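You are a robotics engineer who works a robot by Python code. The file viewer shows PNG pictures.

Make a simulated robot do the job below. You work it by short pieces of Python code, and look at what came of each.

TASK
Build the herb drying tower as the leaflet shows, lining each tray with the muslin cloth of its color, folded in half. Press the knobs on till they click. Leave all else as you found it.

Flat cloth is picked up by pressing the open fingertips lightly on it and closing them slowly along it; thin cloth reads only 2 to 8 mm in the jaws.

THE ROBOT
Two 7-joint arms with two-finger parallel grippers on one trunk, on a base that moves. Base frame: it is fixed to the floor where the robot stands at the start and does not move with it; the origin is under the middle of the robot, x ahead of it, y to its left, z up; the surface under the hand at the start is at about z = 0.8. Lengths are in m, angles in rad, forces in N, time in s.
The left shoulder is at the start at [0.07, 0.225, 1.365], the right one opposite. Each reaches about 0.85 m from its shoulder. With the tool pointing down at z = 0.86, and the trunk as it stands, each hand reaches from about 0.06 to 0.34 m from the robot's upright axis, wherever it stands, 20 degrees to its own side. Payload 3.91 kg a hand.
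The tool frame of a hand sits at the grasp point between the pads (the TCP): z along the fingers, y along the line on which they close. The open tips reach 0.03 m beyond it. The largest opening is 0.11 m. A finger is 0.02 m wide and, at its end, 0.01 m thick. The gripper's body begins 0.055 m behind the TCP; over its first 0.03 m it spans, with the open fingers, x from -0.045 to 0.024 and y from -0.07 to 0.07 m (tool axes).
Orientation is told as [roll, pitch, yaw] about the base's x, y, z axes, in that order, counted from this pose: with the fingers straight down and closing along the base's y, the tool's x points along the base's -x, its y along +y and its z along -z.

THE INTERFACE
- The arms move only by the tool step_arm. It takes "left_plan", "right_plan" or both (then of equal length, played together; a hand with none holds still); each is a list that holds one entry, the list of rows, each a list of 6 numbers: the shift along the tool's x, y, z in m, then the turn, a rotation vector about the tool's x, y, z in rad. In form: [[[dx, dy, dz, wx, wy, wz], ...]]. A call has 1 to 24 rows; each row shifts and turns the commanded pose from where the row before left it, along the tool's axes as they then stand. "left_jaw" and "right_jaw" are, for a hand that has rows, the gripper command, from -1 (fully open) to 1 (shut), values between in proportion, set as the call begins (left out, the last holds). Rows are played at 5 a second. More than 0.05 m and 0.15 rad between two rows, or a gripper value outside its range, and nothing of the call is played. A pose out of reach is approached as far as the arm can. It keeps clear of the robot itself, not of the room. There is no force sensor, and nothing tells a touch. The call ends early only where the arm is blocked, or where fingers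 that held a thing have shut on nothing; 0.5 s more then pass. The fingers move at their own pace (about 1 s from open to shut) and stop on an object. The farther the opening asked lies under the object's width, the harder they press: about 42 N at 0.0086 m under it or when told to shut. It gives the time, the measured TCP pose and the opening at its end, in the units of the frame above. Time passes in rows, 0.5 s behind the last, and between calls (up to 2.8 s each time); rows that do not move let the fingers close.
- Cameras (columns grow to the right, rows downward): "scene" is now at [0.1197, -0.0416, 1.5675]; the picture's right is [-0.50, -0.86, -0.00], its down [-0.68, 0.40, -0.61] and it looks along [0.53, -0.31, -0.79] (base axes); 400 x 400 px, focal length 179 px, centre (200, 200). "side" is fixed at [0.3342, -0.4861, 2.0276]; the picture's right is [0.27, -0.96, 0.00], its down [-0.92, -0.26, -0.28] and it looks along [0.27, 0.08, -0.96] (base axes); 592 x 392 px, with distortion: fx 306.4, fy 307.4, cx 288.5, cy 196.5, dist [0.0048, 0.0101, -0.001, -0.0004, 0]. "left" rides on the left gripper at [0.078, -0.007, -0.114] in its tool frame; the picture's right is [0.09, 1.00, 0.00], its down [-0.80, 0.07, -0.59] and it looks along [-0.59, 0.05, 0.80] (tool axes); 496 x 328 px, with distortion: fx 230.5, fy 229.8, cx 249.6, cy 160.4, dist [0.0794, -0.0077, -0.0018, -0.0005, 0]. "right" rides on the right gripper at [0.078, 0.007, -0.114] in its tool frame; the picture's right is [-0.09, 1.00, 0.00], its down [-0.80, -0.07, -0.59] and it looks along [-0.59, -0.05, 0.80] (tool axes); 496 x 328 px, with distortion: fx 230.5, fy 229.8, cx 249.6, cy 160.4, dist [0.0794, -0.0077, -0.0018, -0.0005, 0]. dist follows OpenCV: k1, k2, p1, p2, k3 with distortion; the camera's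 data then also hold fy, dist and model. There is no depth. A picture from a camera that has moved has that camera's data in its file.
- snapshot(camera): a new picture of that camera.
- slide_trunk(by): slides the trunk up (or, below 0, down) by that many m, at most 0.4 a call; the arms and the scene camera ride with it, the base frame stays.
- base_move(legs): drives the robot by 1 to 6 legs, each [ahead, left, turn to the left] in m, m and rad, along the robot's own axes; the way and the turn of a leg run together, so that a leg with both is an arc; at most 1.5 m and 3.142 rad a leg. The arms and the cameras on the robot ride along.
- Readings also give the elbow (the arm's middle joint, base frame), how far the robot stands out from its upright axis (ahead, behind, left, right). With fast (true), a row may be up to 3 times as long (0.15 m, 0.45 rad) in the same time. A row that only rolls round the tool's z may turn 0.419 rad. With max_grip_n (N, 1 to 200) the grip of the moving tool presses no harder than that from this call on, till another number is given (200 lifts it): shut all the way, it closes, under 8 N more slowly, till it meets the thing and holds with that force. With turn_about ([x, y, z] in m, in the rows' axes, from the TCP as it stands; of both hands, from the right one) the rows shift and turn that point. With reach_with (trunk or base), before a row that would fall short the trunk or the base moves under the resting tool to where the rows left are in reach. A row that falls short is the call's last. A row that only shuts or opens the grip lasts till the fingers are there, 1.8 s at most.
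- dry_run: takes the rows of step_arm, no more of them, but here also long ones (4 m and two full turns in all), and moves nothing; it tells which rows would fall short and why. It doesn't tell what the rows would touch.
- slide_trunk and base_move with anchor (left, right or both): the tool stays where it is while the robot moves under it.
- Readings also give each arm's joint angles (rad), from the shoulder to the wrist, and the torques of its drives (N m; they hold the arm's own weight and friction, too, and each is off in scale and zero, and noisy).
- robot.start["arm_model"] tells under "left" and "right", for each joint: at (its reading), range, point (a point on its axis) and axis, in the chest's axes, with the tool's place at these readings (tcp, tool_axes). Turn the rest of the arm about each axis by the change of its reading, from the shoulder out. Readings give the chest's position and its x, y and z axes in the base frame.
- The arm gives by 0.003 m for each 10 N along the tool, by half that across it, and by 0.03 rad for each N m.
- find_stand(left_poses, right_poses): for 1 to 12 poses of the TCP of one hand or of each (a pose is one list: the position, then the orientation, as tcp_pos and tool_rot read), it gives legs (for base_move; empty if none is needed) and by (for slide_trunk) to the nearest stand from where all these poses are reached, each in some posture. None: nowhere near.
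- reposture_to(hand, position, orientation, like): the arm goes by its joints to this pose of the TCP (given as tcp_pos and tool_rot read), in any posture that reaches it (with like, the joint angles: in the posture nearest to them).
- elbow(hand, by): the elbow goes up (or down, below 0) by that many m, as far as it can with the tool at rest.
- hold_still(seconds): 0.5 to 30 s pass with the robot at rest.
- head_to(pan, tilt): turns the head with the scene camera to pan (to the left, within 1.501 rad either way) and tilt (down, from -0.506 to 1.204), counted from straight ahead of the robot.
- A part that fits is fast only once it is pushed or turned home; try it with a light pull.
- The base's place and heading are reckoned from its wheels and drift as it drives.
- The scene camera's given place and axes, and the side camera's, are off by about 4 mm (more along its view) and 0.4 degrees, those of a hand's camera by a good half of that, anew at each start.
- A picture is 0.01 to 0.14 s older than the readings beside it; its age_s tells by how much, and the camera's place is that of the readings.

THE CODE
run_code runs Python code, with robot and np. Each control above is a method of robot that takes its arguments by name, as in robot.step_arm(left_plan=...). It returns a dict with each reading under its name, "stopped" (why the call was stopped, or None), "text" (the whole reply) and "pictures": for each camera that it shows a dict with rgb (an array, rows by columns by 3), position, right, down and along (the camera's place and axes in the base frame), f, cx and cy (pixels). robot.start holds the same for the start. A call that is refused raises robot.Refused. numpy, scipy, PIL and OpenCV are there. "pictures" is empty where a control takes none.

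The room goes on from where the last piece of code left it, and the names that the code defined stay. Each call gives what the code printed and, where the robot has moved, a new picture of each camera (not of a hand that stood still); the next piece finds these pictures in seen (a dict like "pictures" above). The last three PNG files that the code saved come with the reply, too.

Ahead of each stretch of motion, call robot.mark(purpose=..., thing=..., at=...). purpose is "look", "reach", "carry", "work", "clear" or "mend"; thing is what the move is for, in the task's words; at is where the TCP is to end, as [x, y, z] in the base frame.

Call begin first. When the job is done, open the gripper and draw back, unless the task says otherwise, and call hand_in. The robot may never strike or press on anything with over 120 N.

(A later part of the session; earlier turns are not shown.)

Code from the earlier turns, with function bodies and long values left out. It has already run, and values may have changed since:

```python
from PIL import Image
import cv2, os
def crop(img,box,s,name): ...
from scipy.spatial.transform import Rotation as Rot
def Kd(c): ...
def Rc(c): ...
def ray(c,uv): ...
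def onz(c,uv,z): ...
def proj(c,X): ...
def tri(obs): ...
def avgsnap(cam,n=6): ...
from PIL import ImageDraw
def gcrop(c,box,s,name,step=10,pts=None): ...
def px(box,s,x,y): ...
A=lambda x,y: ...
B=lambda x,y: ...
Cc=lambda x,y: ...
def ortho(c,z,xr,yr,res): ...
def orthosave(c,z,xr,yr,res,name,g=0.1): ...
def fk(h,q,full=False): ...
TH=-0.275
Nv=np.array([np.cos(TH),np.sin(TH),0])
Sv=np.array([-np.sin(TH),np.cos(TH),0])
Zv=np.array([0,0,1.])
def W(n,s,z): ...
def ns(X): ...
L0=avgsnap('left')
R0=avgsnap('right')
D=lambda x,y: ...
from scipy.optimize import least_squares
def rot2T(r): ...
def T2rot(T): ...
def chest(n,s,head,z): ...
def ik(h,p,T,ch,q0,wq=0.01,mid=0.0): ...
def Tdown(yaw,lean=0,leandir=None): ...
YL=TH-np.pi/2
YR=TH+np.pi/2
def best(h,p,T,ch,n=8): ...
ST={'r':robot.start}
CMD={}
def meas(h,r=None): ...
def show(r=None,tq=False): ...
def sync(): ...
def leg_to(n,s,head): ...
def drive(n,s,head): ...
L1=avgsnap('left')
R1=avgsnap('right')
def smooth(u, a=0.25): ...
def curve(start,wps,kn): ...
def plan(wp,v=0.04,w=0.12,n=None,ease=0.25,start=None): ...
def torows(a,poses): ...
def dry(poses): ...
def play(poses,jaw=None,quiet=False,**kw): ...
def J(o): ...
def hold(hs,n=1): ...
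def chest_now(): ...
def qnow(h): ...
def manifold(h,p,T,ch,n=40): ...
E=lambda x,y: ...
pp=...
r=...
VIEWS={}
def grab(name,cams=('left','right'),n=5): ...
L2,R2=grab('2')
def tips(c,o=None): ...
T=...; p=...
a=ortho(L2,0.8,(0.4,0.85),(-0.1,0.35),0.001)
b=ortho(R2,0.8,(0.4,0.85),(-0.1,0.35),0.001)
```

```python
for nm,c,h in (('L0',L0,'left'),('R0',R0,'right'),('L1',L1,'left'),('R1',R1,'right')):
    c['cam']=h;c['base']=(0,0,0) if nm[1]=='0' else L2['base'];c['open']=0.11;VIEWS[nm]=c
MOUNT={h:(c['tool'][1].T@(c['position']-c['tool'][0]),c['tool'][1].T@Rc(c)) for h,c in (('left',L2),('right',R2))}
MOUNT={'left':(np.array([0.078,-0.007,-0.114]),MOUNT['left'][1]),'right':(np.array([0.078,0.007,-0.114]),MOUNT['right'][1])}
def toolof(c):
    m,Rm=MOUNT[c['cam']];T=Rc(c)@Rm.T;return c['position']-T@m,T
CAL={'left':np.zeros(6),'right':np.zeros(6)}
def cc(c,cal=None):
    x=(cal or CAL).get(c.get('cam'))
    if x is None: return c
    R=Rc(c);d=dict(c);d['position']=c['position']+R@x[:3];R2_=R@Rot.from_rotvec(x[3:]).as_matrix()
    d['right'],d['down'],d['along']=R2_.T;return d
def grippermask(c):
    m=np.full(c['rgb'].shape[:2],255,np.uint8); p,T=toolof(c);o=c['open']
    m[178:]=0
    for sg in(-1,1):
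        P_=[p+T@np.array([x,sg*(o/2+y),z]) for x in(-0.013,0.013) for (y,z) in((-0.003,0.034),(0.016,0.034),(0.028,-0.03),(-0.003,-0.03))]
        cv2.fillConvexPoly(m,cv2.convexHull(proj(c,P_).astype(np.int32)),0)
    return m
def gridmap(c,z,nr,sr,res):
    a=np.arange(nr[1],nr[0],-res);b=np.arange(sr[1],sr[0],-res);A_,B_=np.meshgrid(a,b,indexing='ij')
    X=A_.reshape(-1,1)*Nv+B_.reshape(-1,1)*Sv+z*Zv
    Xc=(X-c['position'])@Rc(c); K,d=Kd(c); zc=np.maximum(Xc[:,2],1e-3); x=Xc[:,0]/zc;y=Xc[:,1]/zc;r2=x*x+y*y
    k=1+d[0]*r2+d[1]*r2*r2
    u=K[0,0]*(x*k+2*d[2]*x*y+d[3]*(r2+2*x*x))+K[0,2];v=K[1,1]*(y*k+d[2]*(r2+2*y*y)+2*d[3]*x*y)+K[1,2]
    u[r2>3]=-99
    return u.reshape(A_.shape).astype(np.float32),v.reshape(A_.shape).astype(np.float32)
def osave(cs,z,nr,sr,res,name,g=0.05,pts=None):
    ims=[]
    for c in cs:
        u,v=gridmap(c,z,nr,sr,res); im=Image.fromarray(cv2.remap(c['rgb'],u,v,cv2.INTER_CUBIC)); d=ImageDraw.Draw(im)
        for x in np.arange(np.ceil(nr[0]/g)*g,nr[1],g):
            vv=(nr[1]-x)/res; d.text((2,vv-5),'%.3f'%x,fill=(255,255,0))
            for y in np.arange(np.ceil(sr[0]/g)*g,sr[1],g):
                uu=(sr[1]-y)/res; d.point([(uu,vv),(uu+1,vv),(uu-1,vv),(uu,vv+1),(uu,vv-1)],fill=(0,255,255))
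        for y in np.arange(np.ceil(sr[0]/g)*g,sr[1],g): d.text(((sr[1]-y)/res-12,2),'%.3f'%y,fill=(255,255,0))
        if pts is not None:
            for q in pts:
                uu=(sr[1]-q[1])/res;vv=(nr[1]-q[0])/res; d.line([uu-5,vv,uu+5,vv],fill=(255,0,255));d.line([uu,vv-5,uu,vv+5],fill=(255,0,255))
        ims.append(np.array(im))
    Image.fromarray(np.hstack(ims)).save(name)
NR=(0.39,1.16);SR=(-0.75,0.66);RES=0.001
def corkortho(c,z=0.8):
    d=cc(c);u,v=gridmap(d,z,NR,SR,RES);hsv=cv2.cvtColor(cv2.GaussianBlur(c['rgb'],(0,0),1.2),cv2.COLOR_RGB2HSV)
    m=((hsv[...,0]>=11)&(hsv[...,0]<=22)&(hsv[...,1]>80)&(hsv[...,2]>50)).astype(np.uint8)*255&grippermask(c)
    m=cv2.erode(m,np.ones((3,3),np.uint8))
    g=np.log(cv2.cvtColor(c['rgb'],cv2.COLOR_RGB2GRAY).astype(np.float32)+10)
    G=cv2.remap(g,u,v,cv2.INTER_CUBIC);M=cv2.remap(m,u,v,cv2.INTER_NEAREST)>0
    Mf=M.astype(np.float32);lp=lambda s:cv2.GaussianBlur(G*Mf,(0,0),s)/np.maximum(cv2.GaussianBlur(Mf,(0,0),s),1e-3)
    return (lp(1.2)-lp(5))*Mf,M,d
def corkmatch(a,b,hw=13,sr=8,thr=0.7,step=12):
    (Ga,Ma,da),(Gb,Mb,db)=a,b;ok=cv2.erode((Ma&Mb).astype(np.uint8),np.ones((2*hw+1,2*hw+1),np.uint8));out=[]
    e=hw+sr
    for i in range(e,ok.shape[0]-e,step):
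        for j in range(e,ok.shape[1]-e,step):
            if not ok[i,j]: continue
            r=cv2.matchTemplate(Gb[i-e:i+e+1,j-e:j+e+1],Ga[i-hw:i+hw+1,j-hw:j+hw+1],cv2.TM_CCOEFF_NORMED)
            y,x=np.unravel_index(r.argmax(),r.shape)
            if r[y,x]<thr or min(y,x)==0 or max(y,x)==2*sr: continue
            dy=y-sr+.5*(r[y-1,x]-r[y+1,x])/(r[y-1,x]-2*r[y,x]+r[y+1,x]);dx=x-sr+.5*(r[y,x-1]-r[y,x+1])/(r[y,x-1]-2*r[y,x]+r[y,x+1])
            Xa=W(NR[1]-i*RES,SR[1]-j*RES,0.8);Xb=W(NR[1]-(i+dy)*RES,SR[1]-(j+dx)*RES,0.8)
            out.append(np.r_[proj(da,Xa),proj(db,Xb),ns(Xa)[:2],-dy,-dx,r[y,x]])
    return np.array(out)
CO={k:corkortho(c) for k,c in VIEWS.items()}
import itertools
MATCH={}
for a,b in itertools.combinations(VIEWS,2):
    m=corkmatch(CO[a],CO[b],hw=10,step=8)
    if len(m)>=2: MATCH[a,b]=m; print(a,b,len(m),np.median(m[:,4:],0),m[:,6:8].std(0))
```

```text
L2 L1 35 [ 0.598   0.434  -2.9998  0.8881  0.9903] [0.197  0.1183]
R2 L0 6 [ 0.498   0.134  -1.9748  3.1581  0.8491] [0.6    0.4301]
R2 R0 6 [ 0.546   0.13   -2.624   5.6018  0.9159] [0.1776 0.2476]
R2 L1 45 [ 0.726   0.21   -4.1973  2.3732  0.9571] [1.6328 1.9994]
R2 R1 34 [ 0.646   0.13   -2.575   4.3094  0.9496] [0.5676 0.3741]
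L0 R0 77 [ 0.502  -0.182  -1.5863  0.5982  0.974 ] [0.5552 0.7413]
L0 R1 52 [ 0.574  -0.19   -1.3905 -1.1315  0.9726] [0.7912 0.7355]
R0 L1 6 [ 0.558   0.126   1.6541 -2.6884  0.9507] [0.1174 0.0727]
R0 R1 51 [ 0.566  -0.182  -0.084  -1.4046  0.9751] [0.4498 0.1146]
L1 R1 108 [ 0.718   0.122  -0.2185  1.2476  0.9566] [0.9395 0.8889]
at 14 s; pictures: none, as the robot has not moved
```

```python
def und(c,uv):
    K,d=Kd(c);p=cv2.undistortPoints(np.array(uv,float).reshape(-1,1,2),K,d).reshape(-1,2);return np.c_[p,np.ones(len(p))]
F=lambda x,y:px((90,20),4,x,y)
FING={'left':[(0.0502,[F(497,369),F(498,472),F(808,397),F(788,492)]),(0.11,[px((0,0),2.5,*a) for a in((417,271),(427,336),(841,308),(822,365))])],
      'right':[(0.11,[F(298,410),F(332,510),F(985,353),F(968,460)])]}
POINTS={}   # name -> {view:uv}
EST={'zt':0.8,'gap':0.002,'B':{},'V':{},'P':{}}
def rv(w):
    return Rot.from_rotvec(w).as_matrix()
def campose(k,cal,B,V):
    c=VIEWS[k];R=c.setdefault('R0',Rc(c));x=cal[c['cam']];p=c['position']+R@x[:3];R=R@rv(x[3:])
    v=V.get(k,np.zeros(6));p=p+v[:3];R=rv(v[3:])@R
    b=B.get(c['base'],np.zeros(3));Rb=rv([0,0,b[2]]);o=np.array([c['base'][0],c['base'][1],0])
    return o+Rb@(p-o)+[b[0],b[1],0],Rb@R
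def world(k,useV=True):
    p,R=campose(k,CAL,EST['B'],EST['V'] if useV else {});d=dict(VIEWS[k]);d['position']=p;d['right'],d['down'],d['along']=R.T;return d
REFB=L2['base']
def BA(free=None,maxm=25,verbose=True):
    keys=[k for k in VIEWS if VIEWS[k]['cam'] in('left','right')]
    allfree=free is None; free=keys if allfree else free
    bs=sorted({VIEWS[k]['base'] for k in free}-{REFB}); pn=[n for n in POINTS if allfree or any(k in free for k in POINTS[n])]
    for n in pn:
        if n not in EST['P']: EST['P'][n]=tri([(world(k),uv) for k,uv in POINTS[n].items()])[0]
    x0=np.r_[CAL['left'],CAL['right'],EST['zt'],EST['gap'],*[EST['B'].get(b,np.zeros(3)) for b in bs],*[EST['V'].get(k,np.zeros(6)) for k in free],*[EST['P'][n] for n in pn]]
    MM=[]
    for (a,b),m in MATCH.items():
        m=m[np.linspace(0,len(m)-1,min(len(m),maxm)).astype(int)];MM.append((a,b,und(VIEWS[a],m[:,:2]),und(VIEWS[b],m[:,2:4])))
    PO=[(n,k,und(VIEWS[k],uv)[0]) for n in pn for k,uv in POINTS[n].items()]
    FO=[(h,o,und(L2,uv)) for h in FING for o,uv in FING[h]]
    def unpack(x):
        cal={'left':x[:6],'right':x[6:12]};i=14;B=dict(EST['B']);V=dict(EST['V']);P_={}
        for b in bs:B[b]=x[i:i+3];i+=3
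        for k in free:V[k]=x[i:i+6];i+=6
        for n in pn:P_[n]=x[i:i+3];i+=3
        return cal,x[12],x[13],B,V,P_
    def f(x,parts=False):
        cal,zt,gap,B,V,P_=unpack(x);ps={k:campose(k,cal,B,V) for k in keys};r1=[];r2=[];r3=[];pr=[]
        def bp(k,d):
            p,R=ps[k];r=d@R.T;return (p+r*((zt-p[2])/r[:,2])[:,None])[:,:2]
        for a,b,da,db in MM: r1.append((bp(a,da)-bp(b,db)).ravel()/0.0005)
        for n,k,d in PO:
            p,R=ps[k];Xc=(P_[n]-p)@R;r2.append((Xc[:2]/Xc[2]-d[:2])*230/0.5)
        for h,o,d in FO:
            m,Rm=MOUNT[h];p=m+Rm@cal[h][:3];R=Rm@rv(cal[h][3:])
            Xc=(np.array([[x_,y*(o/2+gap),0.03] for y in(-1,1) for x_ in(0.01,-0.01)])-p)@R
            r3.append((Xc[:,:2]/Xc[:,2:]-d[:,:2]).ravel()*230/1.0)
        for h in cal: pr.append(cal[h]/[.002,.002,.002,.004,.004,.004])
        for k in free: pr.append(V[k]/[.0007,.0007,.0007,.0015,.0015,.0015])
        for b in bs: pr.append(B[b]/[.02,.02,.03])
        o=[np.concatenate(r) if r else np.zeros(0) for r in(r1,r2,r3,pr)]
        return o if parts else np.concatenate(o)
    r=least_squares(f,x0,x_scale=0.001,loss='soft_l1',f_scale=2.0,max_nfev=15)
    cal,zt,gap,B,V,P_=unpack(r.x);CAL.update(cal);EST.update(zt=zt,gap=gap,B=B,V=V);EST['P'].update(P_)
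    if verbose:
        cov=np.linalg.pinv(r.jac.T@r.jac);sd=np.sqrt(np.diag(cov))
        print('rms',[round(float(np.sqrt(np.mean(a**2))),2) if len(a) else 0 for a in f(r.x,True)],'zt %.4f +- %.4f gap %.4f'%(zt,sd[12],gap));print('CAL',CAL['left'],CAL['right'])
        print('B',{b:B[b] for b in bs[-4:]})
        for i,n in enumerate(pn): print(n,ns(P_[n]),'sd',sd[len(sd)-3*len(pn)+3*i:][:3])
BA()
print(EST['V'])
print(ns(onz(world('L2'),[(102.5,33.7),(397,59.5)],EST['zt']+0.002)),ns(onz(world('R2'),[(95.5,60),(396,28.7)],EST['zt']+0.002)))
osave([world('L2'),world('R2'),world('L1')],EST['zt']+0.002,(0.39,0.75),(0.1,0.46),0.0008,'a.png')
```

```text
rms [1.17, 0, 0.53, 0.4] zt 0.8009 +- 0.0009 gap 0.0016
CAL [-0.0018 -0.0005  0.0003 -0.003   0.0004  0.0034] [ 0.0002 -0.0009  0.0033 -0.0019  0.0003  0.0002]
B {(0, 0, 0): array([ 0.0022,  0.0017, -0.0039])}
{'L2': array([-0.0001, -0.0001, -0.0001, -0.0001,  0.0001, -0.0001]), 'R2': array([ 0.0002,  0.0005, -0.0003,  0.0008,  0.0003,  0.0001]), 'L0': array([-0.0002, -0.0001, -0.0001,  0.0001,  0.0006, -0.0004]), 'R0': array([ 0.0002,  0.0001, -0.0001, -0.0005, -0.0004,  0.0002]), 'L1': array([-0.0002, -0.0003,  0.0003, -0.    , -0.0009, -0.0001]), 'R1': array([ 0.0001, -0.0001,  0.0002,  0.    ,  0.0002, -0.0003])}
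[[0.422  0.4121 0.8029]
 [0.6835 0.4139 0.8029]] [[0.6881 0.1523 0.8029]
 [0.4273 0.1508 0.8029]]
at 14 s; pictures: a.png
```

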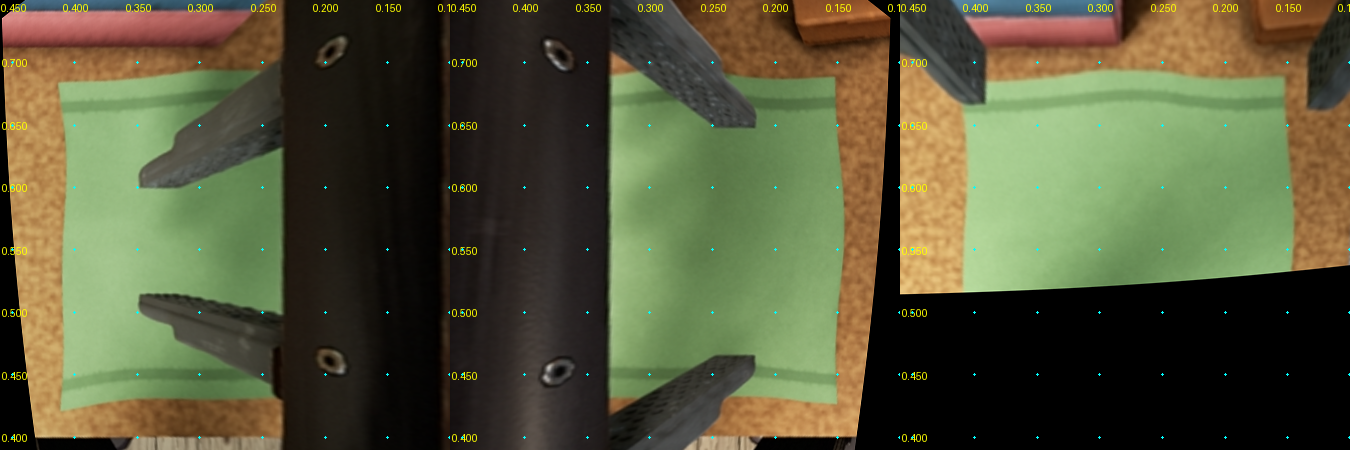

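```python
tg={'left':(0.557,0.375),'right':(0.558,0.179)}
pp=plan({h:[(W(*tg[h],0.86),Tdown(y)),(W(*tg[h],0.8312),Tdown(y))] for h,y in(('left',YL),('right',YR))},v=0.018,ease=0.35)
r=dry(pp)
if 'every row' in r['text']:
    play(pp,jaw=J(0.05)); show(tq=True)
```

```text
8 rows: every row is in reach
t 16.0 stopped None base [0.2902, 0.2299, -0.289] chest z 1.3641
left [0.5566 0.3758 0.8315] open 0.0502 err(nsz mm) [-0.4  0.8  0.3] rot [-0.001  0.002 -0.001] q [-0.16  0.12 -0.38  1.7  -0.66 -1.49 -0.5 ] elb [0.26 0.55 1.07]
right [0.5579 0.1794 0.8316] open 0.05 err(nsz mm) [-0.1  0.4  0.4] rot [-0.003 -0.001  0.001] q [-0.26  0.11 -0.38  1.77  0.05 -1.49 -1.24] elb [0.22 0.05 1.07]
t 16.0 stopped None base [0.2902, 0.2299, -0.289] chest z 1.3641
left [0.5566 0.3758 0.8315] open 0.0502 err(nsz mm) [-0.4  0.8  0.3] rot [-0.001  0.002 -0.001] q [-0.16  0.12 -0.38  1.7  -0.66 -1.49 -0.5 ] elb [0.26 0.55 1.07]
   tq [5.69, -2.84, 0.63, 7.6, 0.09, 0.0, 0.13]
right [0.5579 0.1794 0.8316] open 0.05 err(nsz mm) [-0.1  0.4  0.4] rot [-0.003 -0.001  0.001] q [-0.26  0.11 -0.38  1.77  0.05 -1.49 -1.24] elb [0.22 0.05 1.07]
   tq [4.16, -1.55, 0.01, 7.29, -0.01, 0.1, -0.04]
at 16 s; pictures: scene, right, left, side
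```

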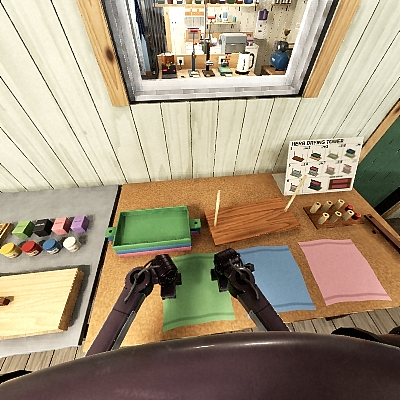

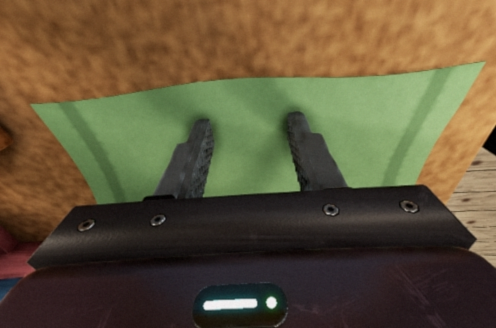

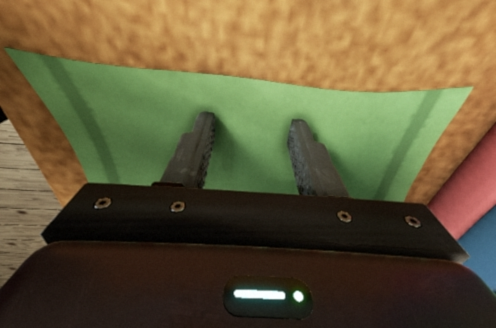

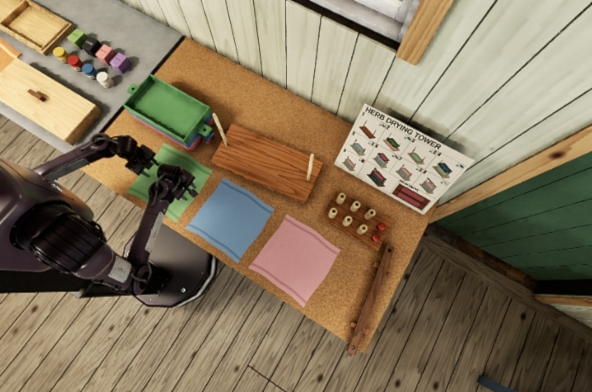

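```python
def addviews(keys,hw=10,step=8,others=None):
    for k in keys:
        CO[k]=corkortho(VIEWS[k])
        for a in (others or list(CO)):
            if a==k: continue
            m=corkmatch(CO[a],CO[k],hw=hw,step=step)
            if len(m)>=3:
                MATCH[a,k]=m
    print({k:len(m) for k,m in MATCH.items() if k[1] in keys})
L3,R3=grab('3'); addviews(['L3','R3']); BA()
for k in('L3','R3'):
    v=EST['V'][k];print(k,v,ns(tips(VIEWS[k]))[:,2]+v[2])
gcrop(L3,(150,70,350,170),6,'a.png');gcrop(R3,(150,70,350,170),6,'b.png')
```

```text
{('L2', 'L3'): 54, ('L1', 'L3'): 31, ('R2', 'R3'): 37, ('L0', 'R3'): 17, ('R0', 'R3'): 7, ('L1', 'R3'): 25, ('R1', 'R3'): 37}
rms [0.9, 0, 0.54, 0.41] zt 0.8009 +- 0.0008 gap 0.0015
CAL [-0.0018 -0.0005  0.0005 -0.0027  0.0003  0.0036] [ 0.     -0.0008  0.0037 -0.0013  0.0009  0.0006]
B {(0, 0, 0): array([ 0.0023,  0.0018, -0.0037])}
L3 [-0.0001  0.     -0.0003  0.      0.0004 -0.0003] [0.8012 0.8012 0.8011 0.8011]
R3 [ 0.0004  0.0003 -0.0002  0.0003  0.0011  0.    ] [0.8015 0.8014 0.8014 0.8013]
at 16 s; pictures: a.png, b.png
```

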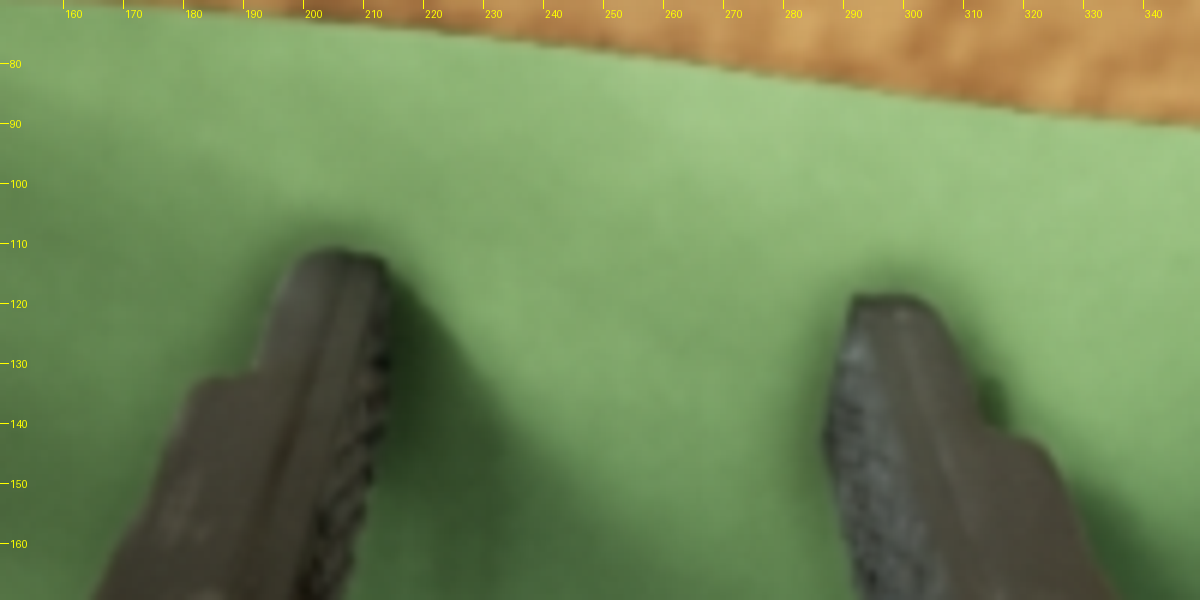

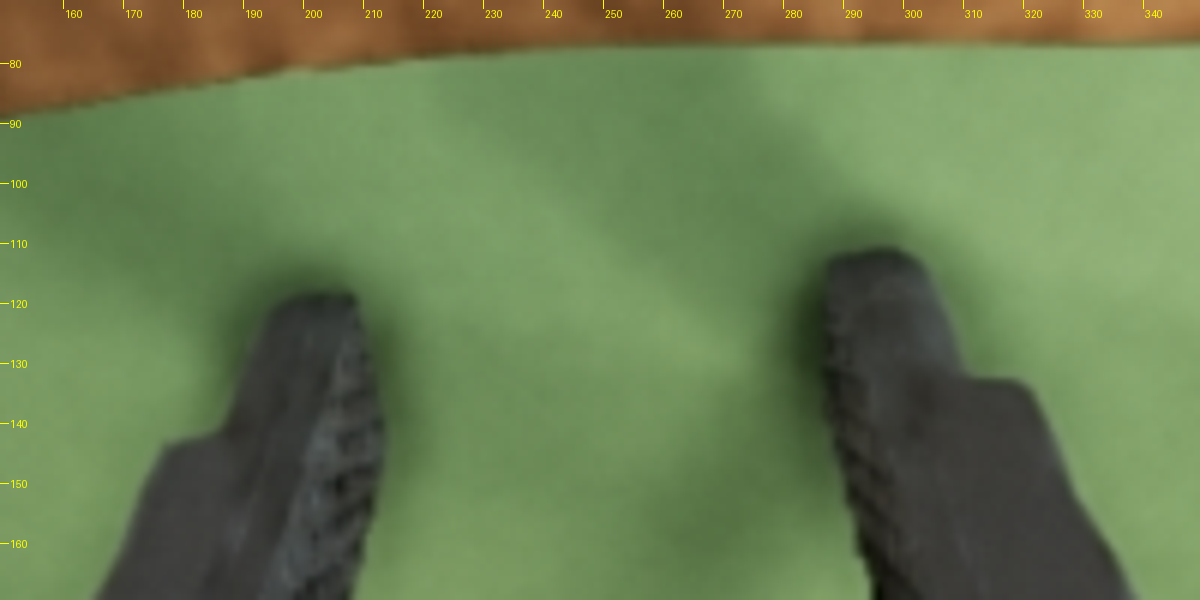

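```python
robot.mark(purpose='work',thing='green muslin cloth',at=W(0.557,0.375,0.83).tolist())
pp={h:[(W(*tg[h],0.8300),CMD[h][1])]*9 for h in tg}
play(pp,jaw=1,max_grip_n=7); show(tq=True)
```

```text
t 18.3 stopped None base [0.2902, 0.2298, -0.289] chest z 1.3641
left [0.5562 0.3753 0.8313] open 0.0246 err(nsz mm) [-0.8  0.3  1.3] rot [0.    0.    0.001] q [-0.16  0.12 -0.39  1.7  -0.66 -1.49 -0.5 ] elb [0.26 0.55 1.07]
right [0.5583 0.1795 0.8316] open 0.025 err(nsz mm) [0.3 0.5 1.6] rot [-0.002 -0.001 -0.001] q [-0.26  0.1  -0.38  1.77  0.05 -1.49 -1.24] elb [0.22 0.05 1.07]
t 18.3 stopped None base [0.2902, 0.2298, -0.289] chest z 1.3641
left [0.5562 0.3753 0.8313] open 0.0246 err(nsz mm) [-0.8  0.3  1.3] rot [0.    0.    0.001] q [-0.16  0.12 -0.39  1.7  -0.66 -1.49 -0.5 ] elb [0.26 0.55 1.07]
   tq [4.71, -2.2, 0.65, 7.2, 0.0, -0.06, 0.1]
right [0.5583 0.1795 0.8316] open 0.025 err(nsz mm) [0.3 0.5 1.6] rot [-0.002 -0.001 -0.001] q [-0.26  0.1  -0.38  1.77  0.05 -1.49 -1.24] elb [0.22 0.05 1.07]
   tq [3.28, -1.36, -0.17, 6.52, -0.01, 0.1, -0.04]
at 18 s; pictures: scene, right, left, side
```

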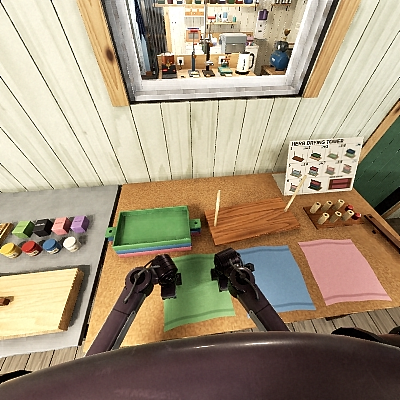

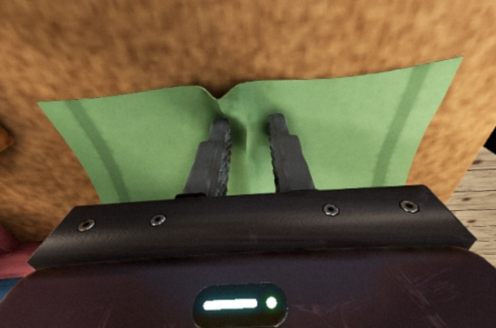

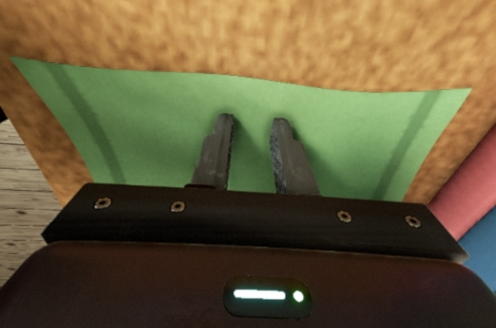

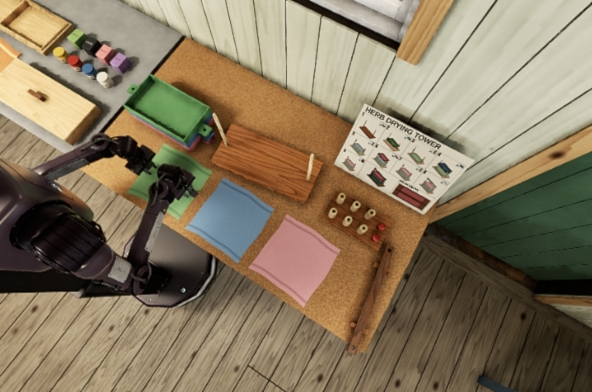

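```python
r=robot.snapshot(camera='left'); print(r['text'])
a=r['pictures']['left']; b=robot.snapshot(camera='right')['pictures']['right']
gcrop(a,(0,30,496,220),2.5,'a.png',step=20);gcrop(b,(0,30,496,220),2.5,'b.png',step=20)
```

```text
taken
at 18 s; pictures: a.png, b.png
```

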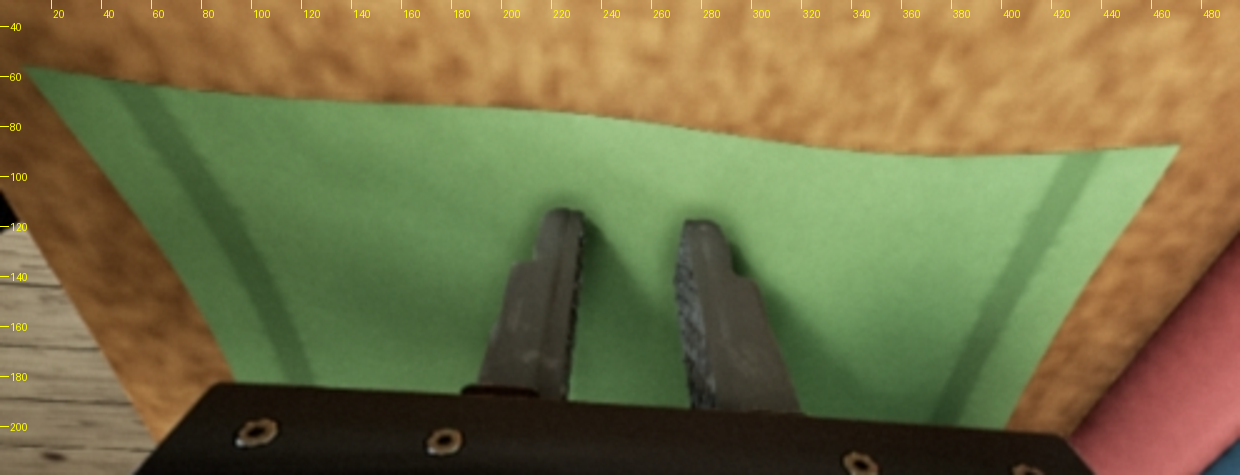

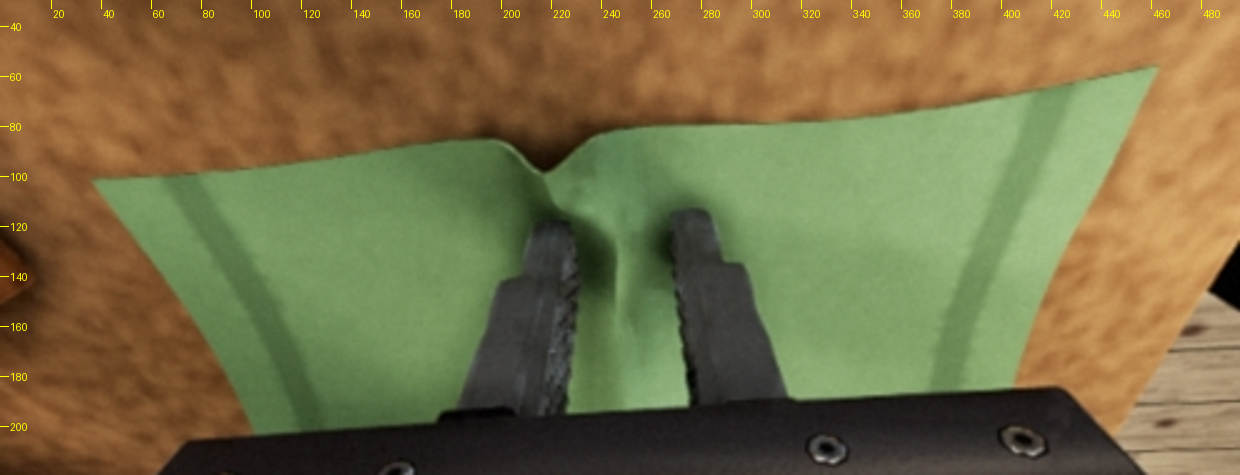

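```python
pp={'left':[(W(*tg['left'],0.8283),CMD['left'][1])]*10,'right':[(W(*tg['right'],0.8296),CMD['right'][1])]*10}
play(pp,jaw=1,max_grip_n=7.9,quiet=True); show(tq=True)
a=robot.snapshot(camera='left')['pictures']['left']; b=robot.snapshot(camera='right')['pictures']['right']
gcrop(a,(0,30,496,220),2.5,'a.png',step=20);gcrop(b,(0,30,496,220),2.5,'b.png',step=20)
```

```text
t 20.6 stopped None base [0.2902, 0.2299, -0.289] chest z 1.3642
left [0.5562 0.3752 0.8312] open 0.0 err(nsz mm) [-0.8  0.2  2.9] rot [ 0.001 -0.002 -0.001] q [-0.16  0.12 -0.39  1.7  -0.65 -1.49 -0.5 ] elb [0.26 0.55 1.07]
   tq [3.94, -1.65, 0.58, 5.74, 0.07, 0.12, 0.1]
right [0.5589 0.1794 0.8316] open 0.0021 err(nsz mm) [0.9 0.4 2. ] rot [ 0.002 -0.005 -0.001] q [-0.26  0.1  -0.37  1.77  0.04 -1.49 -1.25] elb [0.22 0.05 1.07]
   tq [1.63, -0.53, 0.15, 5.51, 0.03, -0.39, -0.05]
at 21 s; pictures: scene, right, left, side, a.png, b.png
```

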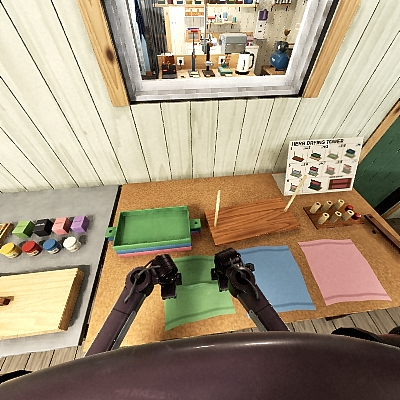

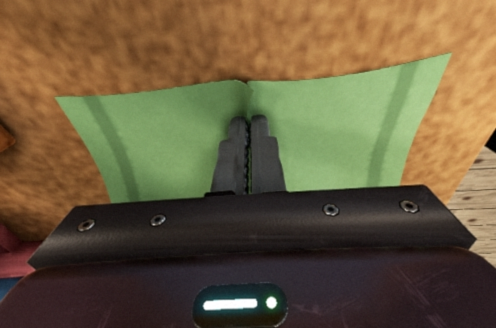

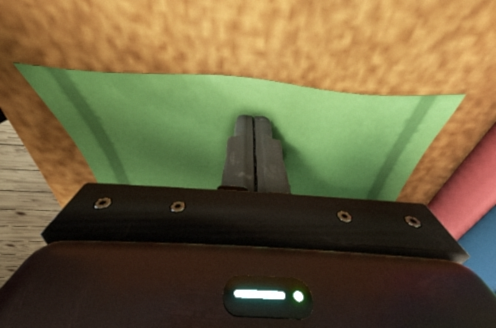

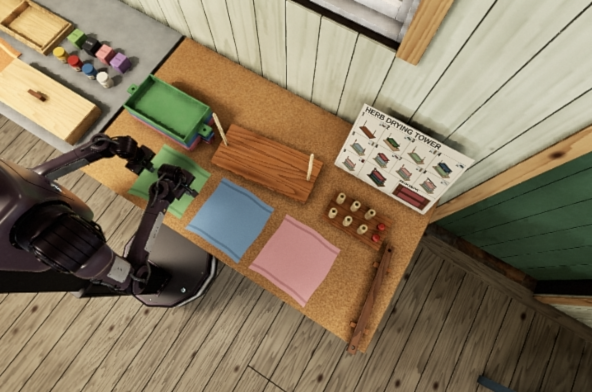

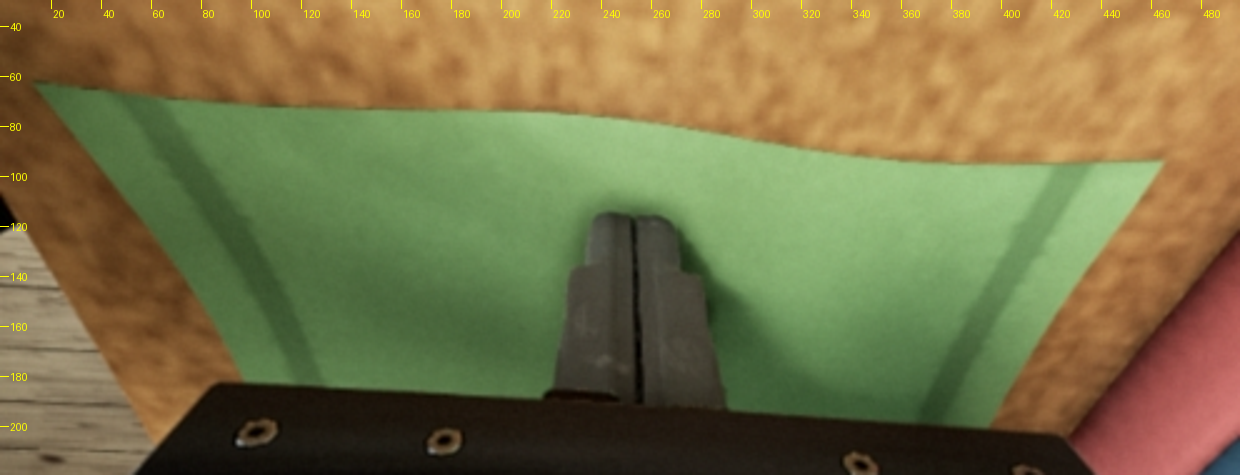

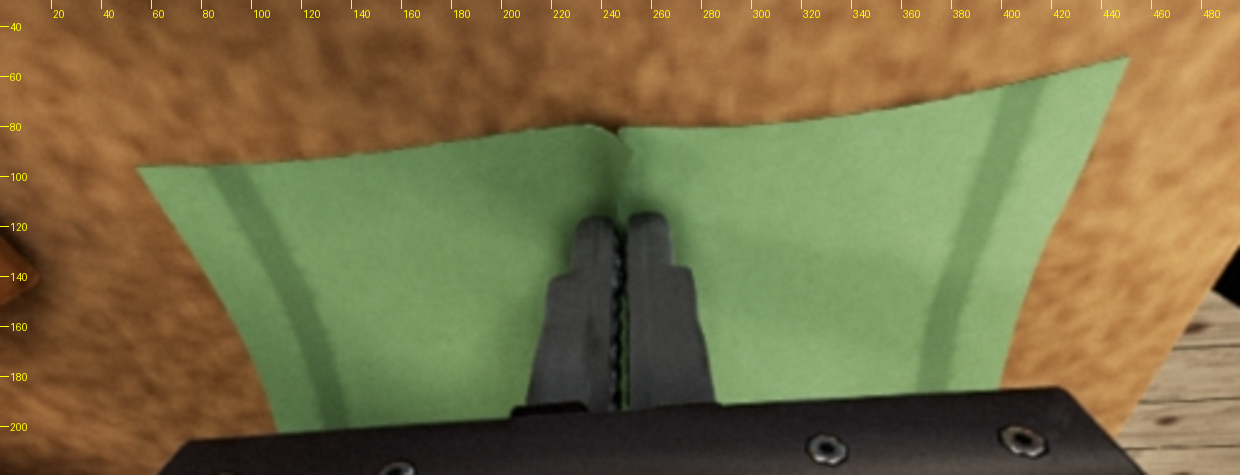

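```python
L4,R4=grab('4'); C4,=grab('4',('scene',))
G=lambda x,y:px((0,30),2.5,x,y)
print(ns(onz(world('L4'),[G(33,84),G(1165,160)],0.803)),ns(onz(world('R4'),[G(136,168),G(1129,57)],0.803)))
osave([world('L4'),world('R4'),C4],0.803,(0.39,0.75),(0.1,0.46),0.0008,'a.png')
```

```text
[[0.4226 0.404  0.803 ]
 [0.683  0.4089 0.803 ]] [[0.6728 0.1478 0.803 ]
 [0.448  0.1435 0.803 ]]
at 21 s; pictures: a.png
```

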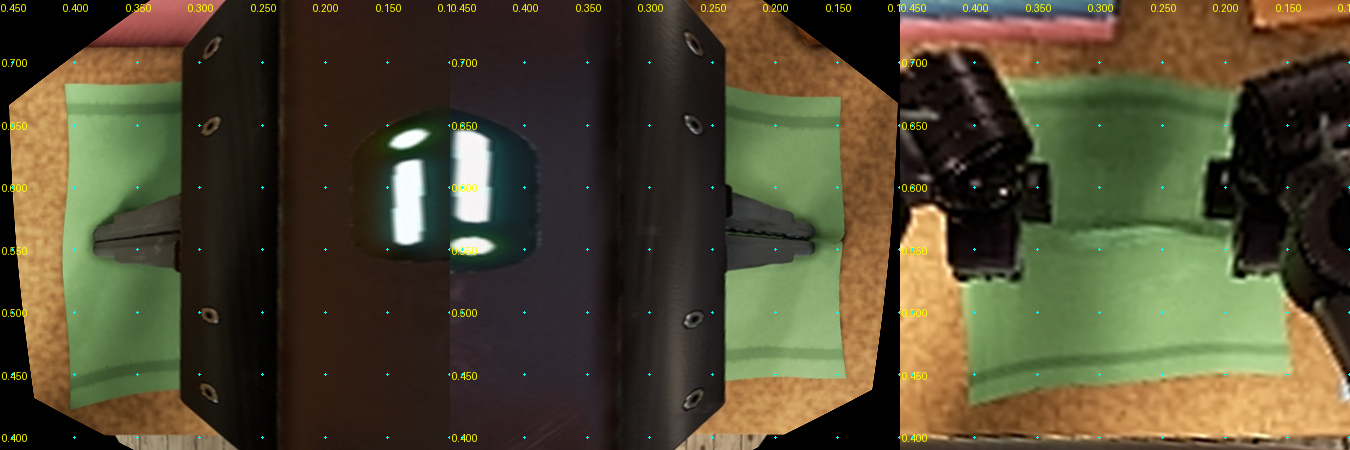

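```python
robot.mark(purpose='mend',thing='green muslin cloth',at=W(0.557,0.368,0.83).tolist())
TL=CMD['left'][1]
pp={'left':[(W(0.557,0.375,0.838),TL),(W(0.557,0.373,0.841),TL),(W(0.557,0.370,0.841),TL),(W(0.557,0.368,0.840),TL),(W(0.557,0.368,0.837),TL),(W(0.557,0.368,0.833),TL),(W(0.557,0.368,0.8297),TL)]}
play(pp,jaw=J(0.054),max_grip_n=200)
play(hold(['left'],11),jaw=1,max_grip_n=7.9,quiet=True); show(tq=True)
a=robot.snapshot(camera='left')['pictures']['left']
gcrop(a,(0,30,496,220),2.5,'a.png',step=20)
```

```text
t 22.4 stopped None base [0.2902, 0.2299, -0.289] chest z 1.3642
left [0.5568 0.3687 0.8313] open 0.054 err(nsz mm) [-0.2  0.7  1.6] rot [ 0.002  0.001 -0.001] q [-0.14  0.12 -0.41  1.69 -0.65 -1.49 -0.49] elb [0.26 0.55 1.07]
right [0.5589 0.1794 0.8316] open 0.0021 err(nsz mm) [0.9 0.4 2. ] rot [ 0.002 -0.005 -0.001] q [-0.26  0.1  -0.37  1.77  0.05 -1.49 -1.25] elb [0.22 0.05 1.07]
t 28.4 stopped None base [0.2902, 0.2299, -0.289] chest z 1.3641
left [0.5563 0.369  0.8313] open 0.0021 err(nsz mm) [-0.7  1.   1.6] rot [-0.003  0.001  0.003] q [-0.15  0.12 -0.4   1.69 -0.65 -1.49 -0.49] elb [0.26 0.55 1.07]
   tq [4.96, -2.09, 0.68, 6.97, 0.03, -0.1, 0.13]
right [0.5589 0.1794 0.8316] open 0.0021 err(nsz mm) [0.9 0.4 2. ] rot [ 0.002 -0.005 -0.001] q [-0.26  0.1  -0.37  1.77  0.05 -1.49 -1.25] elb [0.22 0.05 1.07]
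   tq [1.83, -0.58, 0.37, 5.52, 0.03, -0.39, -0.05]
at 28 s; pictures: scene, left, side, a.png
```

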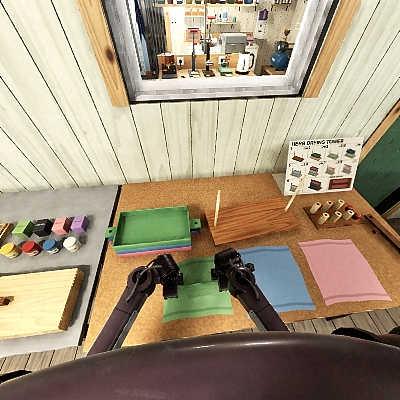

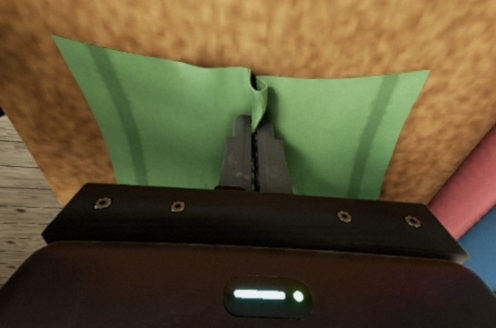

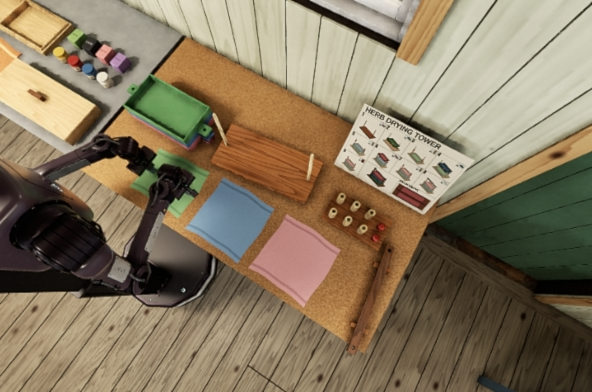

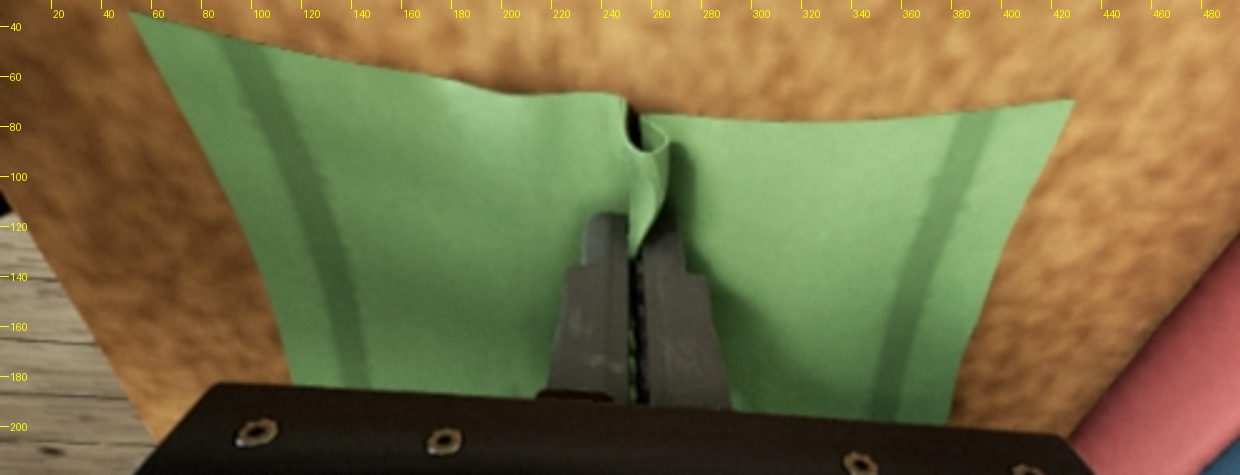

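```python
L5,=grab('5',('left',))
print(ns(onz(world('L5'),[G(128,11),G(1076,99)],0.803)))
gcrop(L1,(220,120,496,220),4.5,'a.png')
gcrop(C4,(95,190,215,270),9,'b.png')
gcrop(R1,(400,120,496,230),8,'c.png')
```

```text
[[0.4481 0.4145 0.803 ]
 [0.6542 0.4153 0.803 ]]
at 28 s; pictures: a.png, b.png, c.png
```

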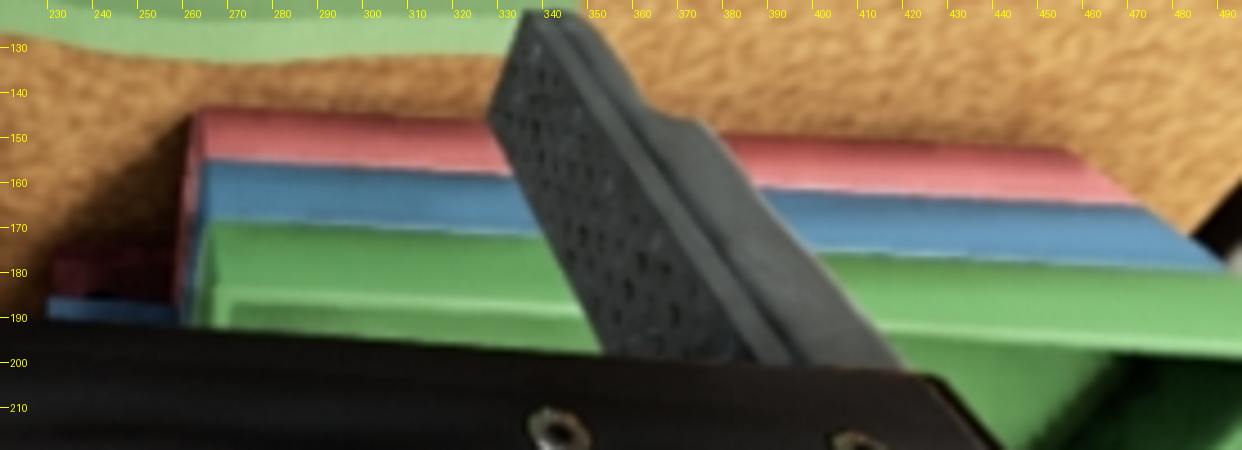

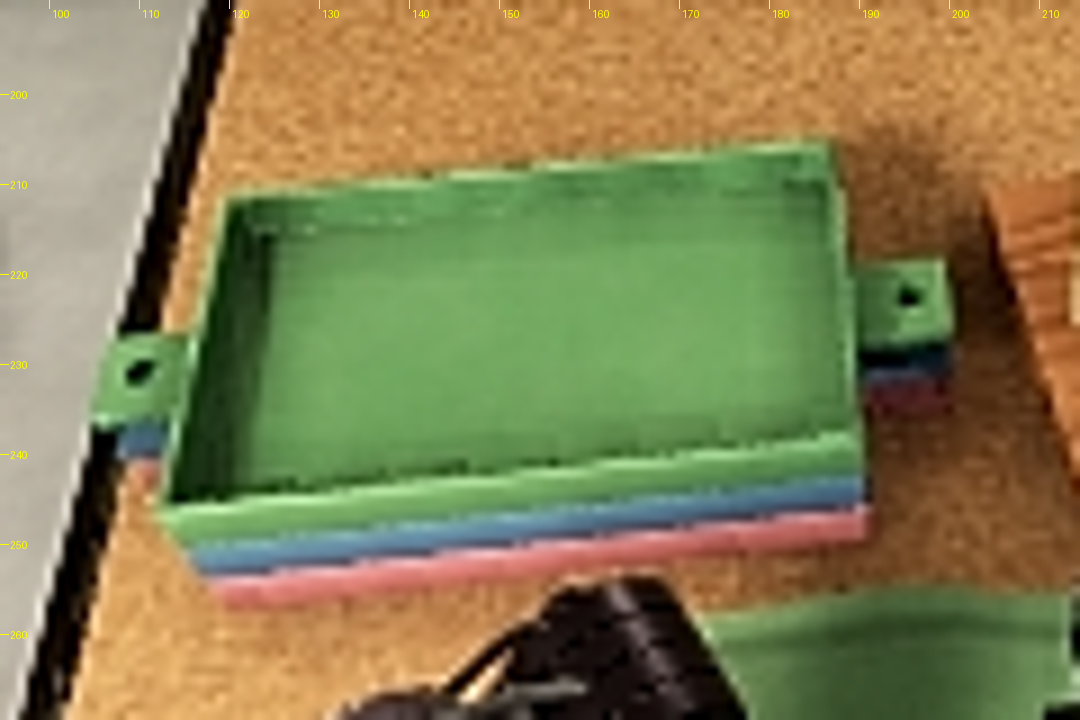

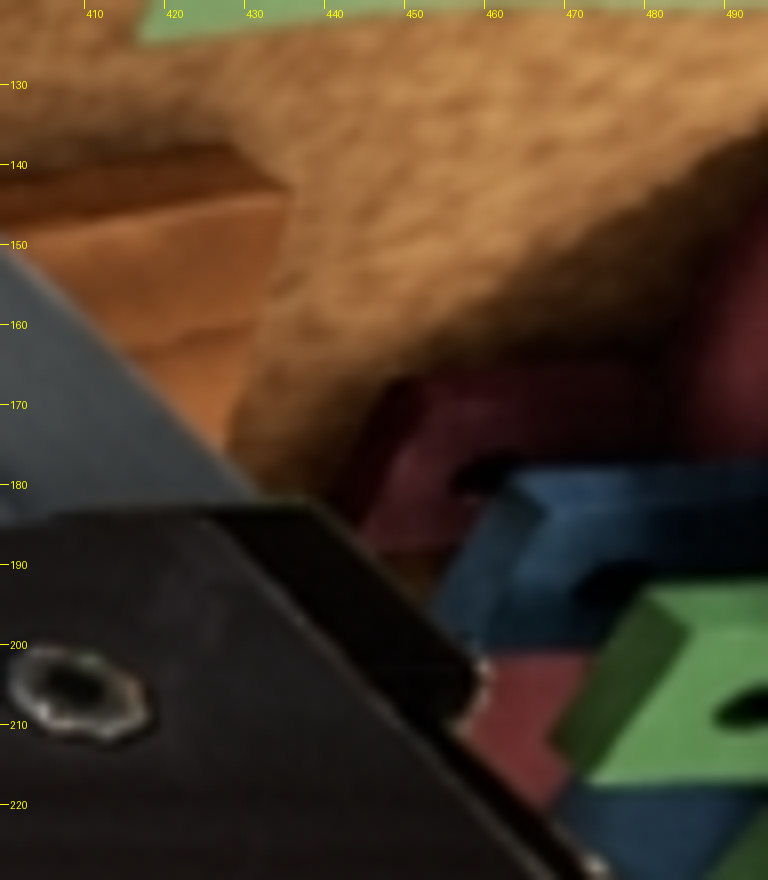

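```python
def onn(c,uv,n):
    r=ray(c,uv);t=(n-c['position']@Nv)/(r@Nv);o=c['position']+r*t[:,None];return o if len(o)>1 else o[0]
H=lambda x,y:px((220,120),4.5,x,y)
w=world('L1'); b=ns(onz(w,[H(202,107),H(1066,149)],0.801));print(b)
print(ns(onn(w,[H(207,158),H(213,221),H(217,287),H(232,303),H(1143,206),H(1226,270)],b[:,0].mean())))
I=lambda x,y:px((95,190),9,x,y)
print(ns(onz(C4,[I(224,198),I(833,140),I(862,432),I(158,513)],0.903)),ns(onz(C4,[I(140,372),I(909,295)],0.882)),ns(onz(C4,[I(228,608),I(870,538)],0.801)))
K_=lambda x,y:px((400,120),8,x,y)
w=world('R1');print(ns(onz(w,[K_(398,380)],0.801)),ns(onz(w,[K_(690,630),K_(588,784)],0.882)),ns(onz(w,[K_(648,584),K_(547,742)],0.869)))
```

```text
[[0.7148 0.2862 0.801 ]
 [0.7134 0.6034 0.801 ]]
[[0.7141 0.286  0.835 ]
 [0.7141 0.2858 0.87  ]
 [0.7141 0.2849 0.9012]
 [0.7141 0.2889 0.9078]
 [0.7141 0.605  0.8341]
 [0.7141 0.6041 0.8671]]
[[0.8977 0.608  0.903 ]
 [0.9008 0.2897 0.903 ]
 [0.7231 0.288  0.903 ]
 [0.7183 0.6053 0.903 ]] [[0.8087 0.6397 0.882 ]
 [0.8109 0.2578 0.882 ]] [[0.7187 0.6082 0.801 ]
 [0.7195 0.2884 0.801 ]]
[0.7852 0.2356 0.801 ] [[0.7811 0.2303 0.882 ]
 [0.8258 0.2319 0.882 ]] [[0.7822 0.2335 0.869 ]
 [0.8285 0.2349 0.869 ]]
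at 28 s; pictures: none, as the robot has not moved
```

```python
YY={'left':YL,'right':YR}
def tippose(h,n,s,z,lean=0,yaw=None):
    T=Tdown(YY[h] if yaw is None else yaw,lean); return (W(n,s,z)-0.03*T[:,2],T)
def both(path,s0):
    return {h:[tippose(h,n,s0[h]+ds,z,l) for n,ds,z,l in path] for h in s0}
s0={'left':0.368,'right':0.179}
up=[(0.558,0.0,0.86,0.0),(0.575,0.03,0.96,0.15),(0.66,0.125,1.03,0.4),(0.80,0.166,1.04,0.5),(0.915,0.166,1.025,0.5)]
lay=[(0.915,0.166,0.99,0.5),(0.885,0.166,0.965,0.5),(0.83,0.166,0.935,0.5),(0.78,0.166,0.90,0.45),(0.752,0.166,0.885,0.35)]
pp=plan(both(up,s0),v=0.035); dry(pp)
dry(plan(both(up+lay,s0),v=0.035));
```

```text
22 rows: every row is in reach
31 rows: every row is in reach
at 28 s; pictures: scene, side
```

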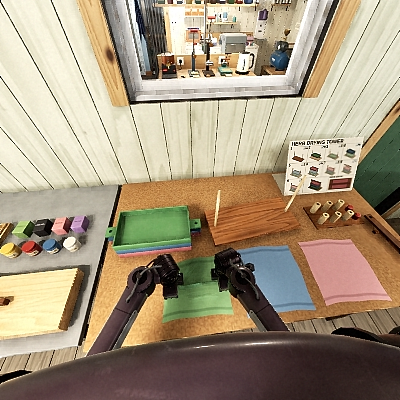

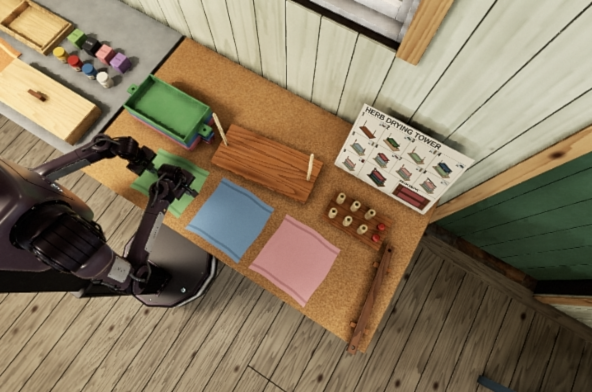

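```python
robot.mark(purpose='carry',thing='green muslin cloth',at=tippose('left',0.752,0.534,0.885,0.35)[0].tolist())
play(pp,jaw=1,max_grip_n=15)
L6,R6,C6=grab('6',('left','right','scene'))
gcrop(L6,(0,0,496,220),2.5,'a.png',step=20);gcrop(R6,(0,0,496,220),2.5,'b.png',step=20);gcrop(C6,(80,140,240,280),7,'c.png')
```

```text
t 34.0 stopped None base [0.2902, 0.2299, -0.289] chest z 1.3645
left [0.8991 0.5351 1.0517] open 0.0021 err(nsz mm) [-1.6  1.1  0.4] rot [ 0.     0.001 -0.001] q [ 0.56  0.08  0.04  1.36 -0.44 -1.4  -1.17] elb [0.46 0.55 1.12]
right [0.9007 0.3452 1.051 ] open 0.0021 err(nsz mm) [ 0.1  0.2 -0.3] rot [-0.002  0.004 -0.003] q [ 0.83 -0.21 -0.59  0.95 -0.07 -1.33 -0.89] elb [0.51 0.14 1.18]
at 34 s; pictures: scene, right, left, side, a.png, b.png, c.png
```

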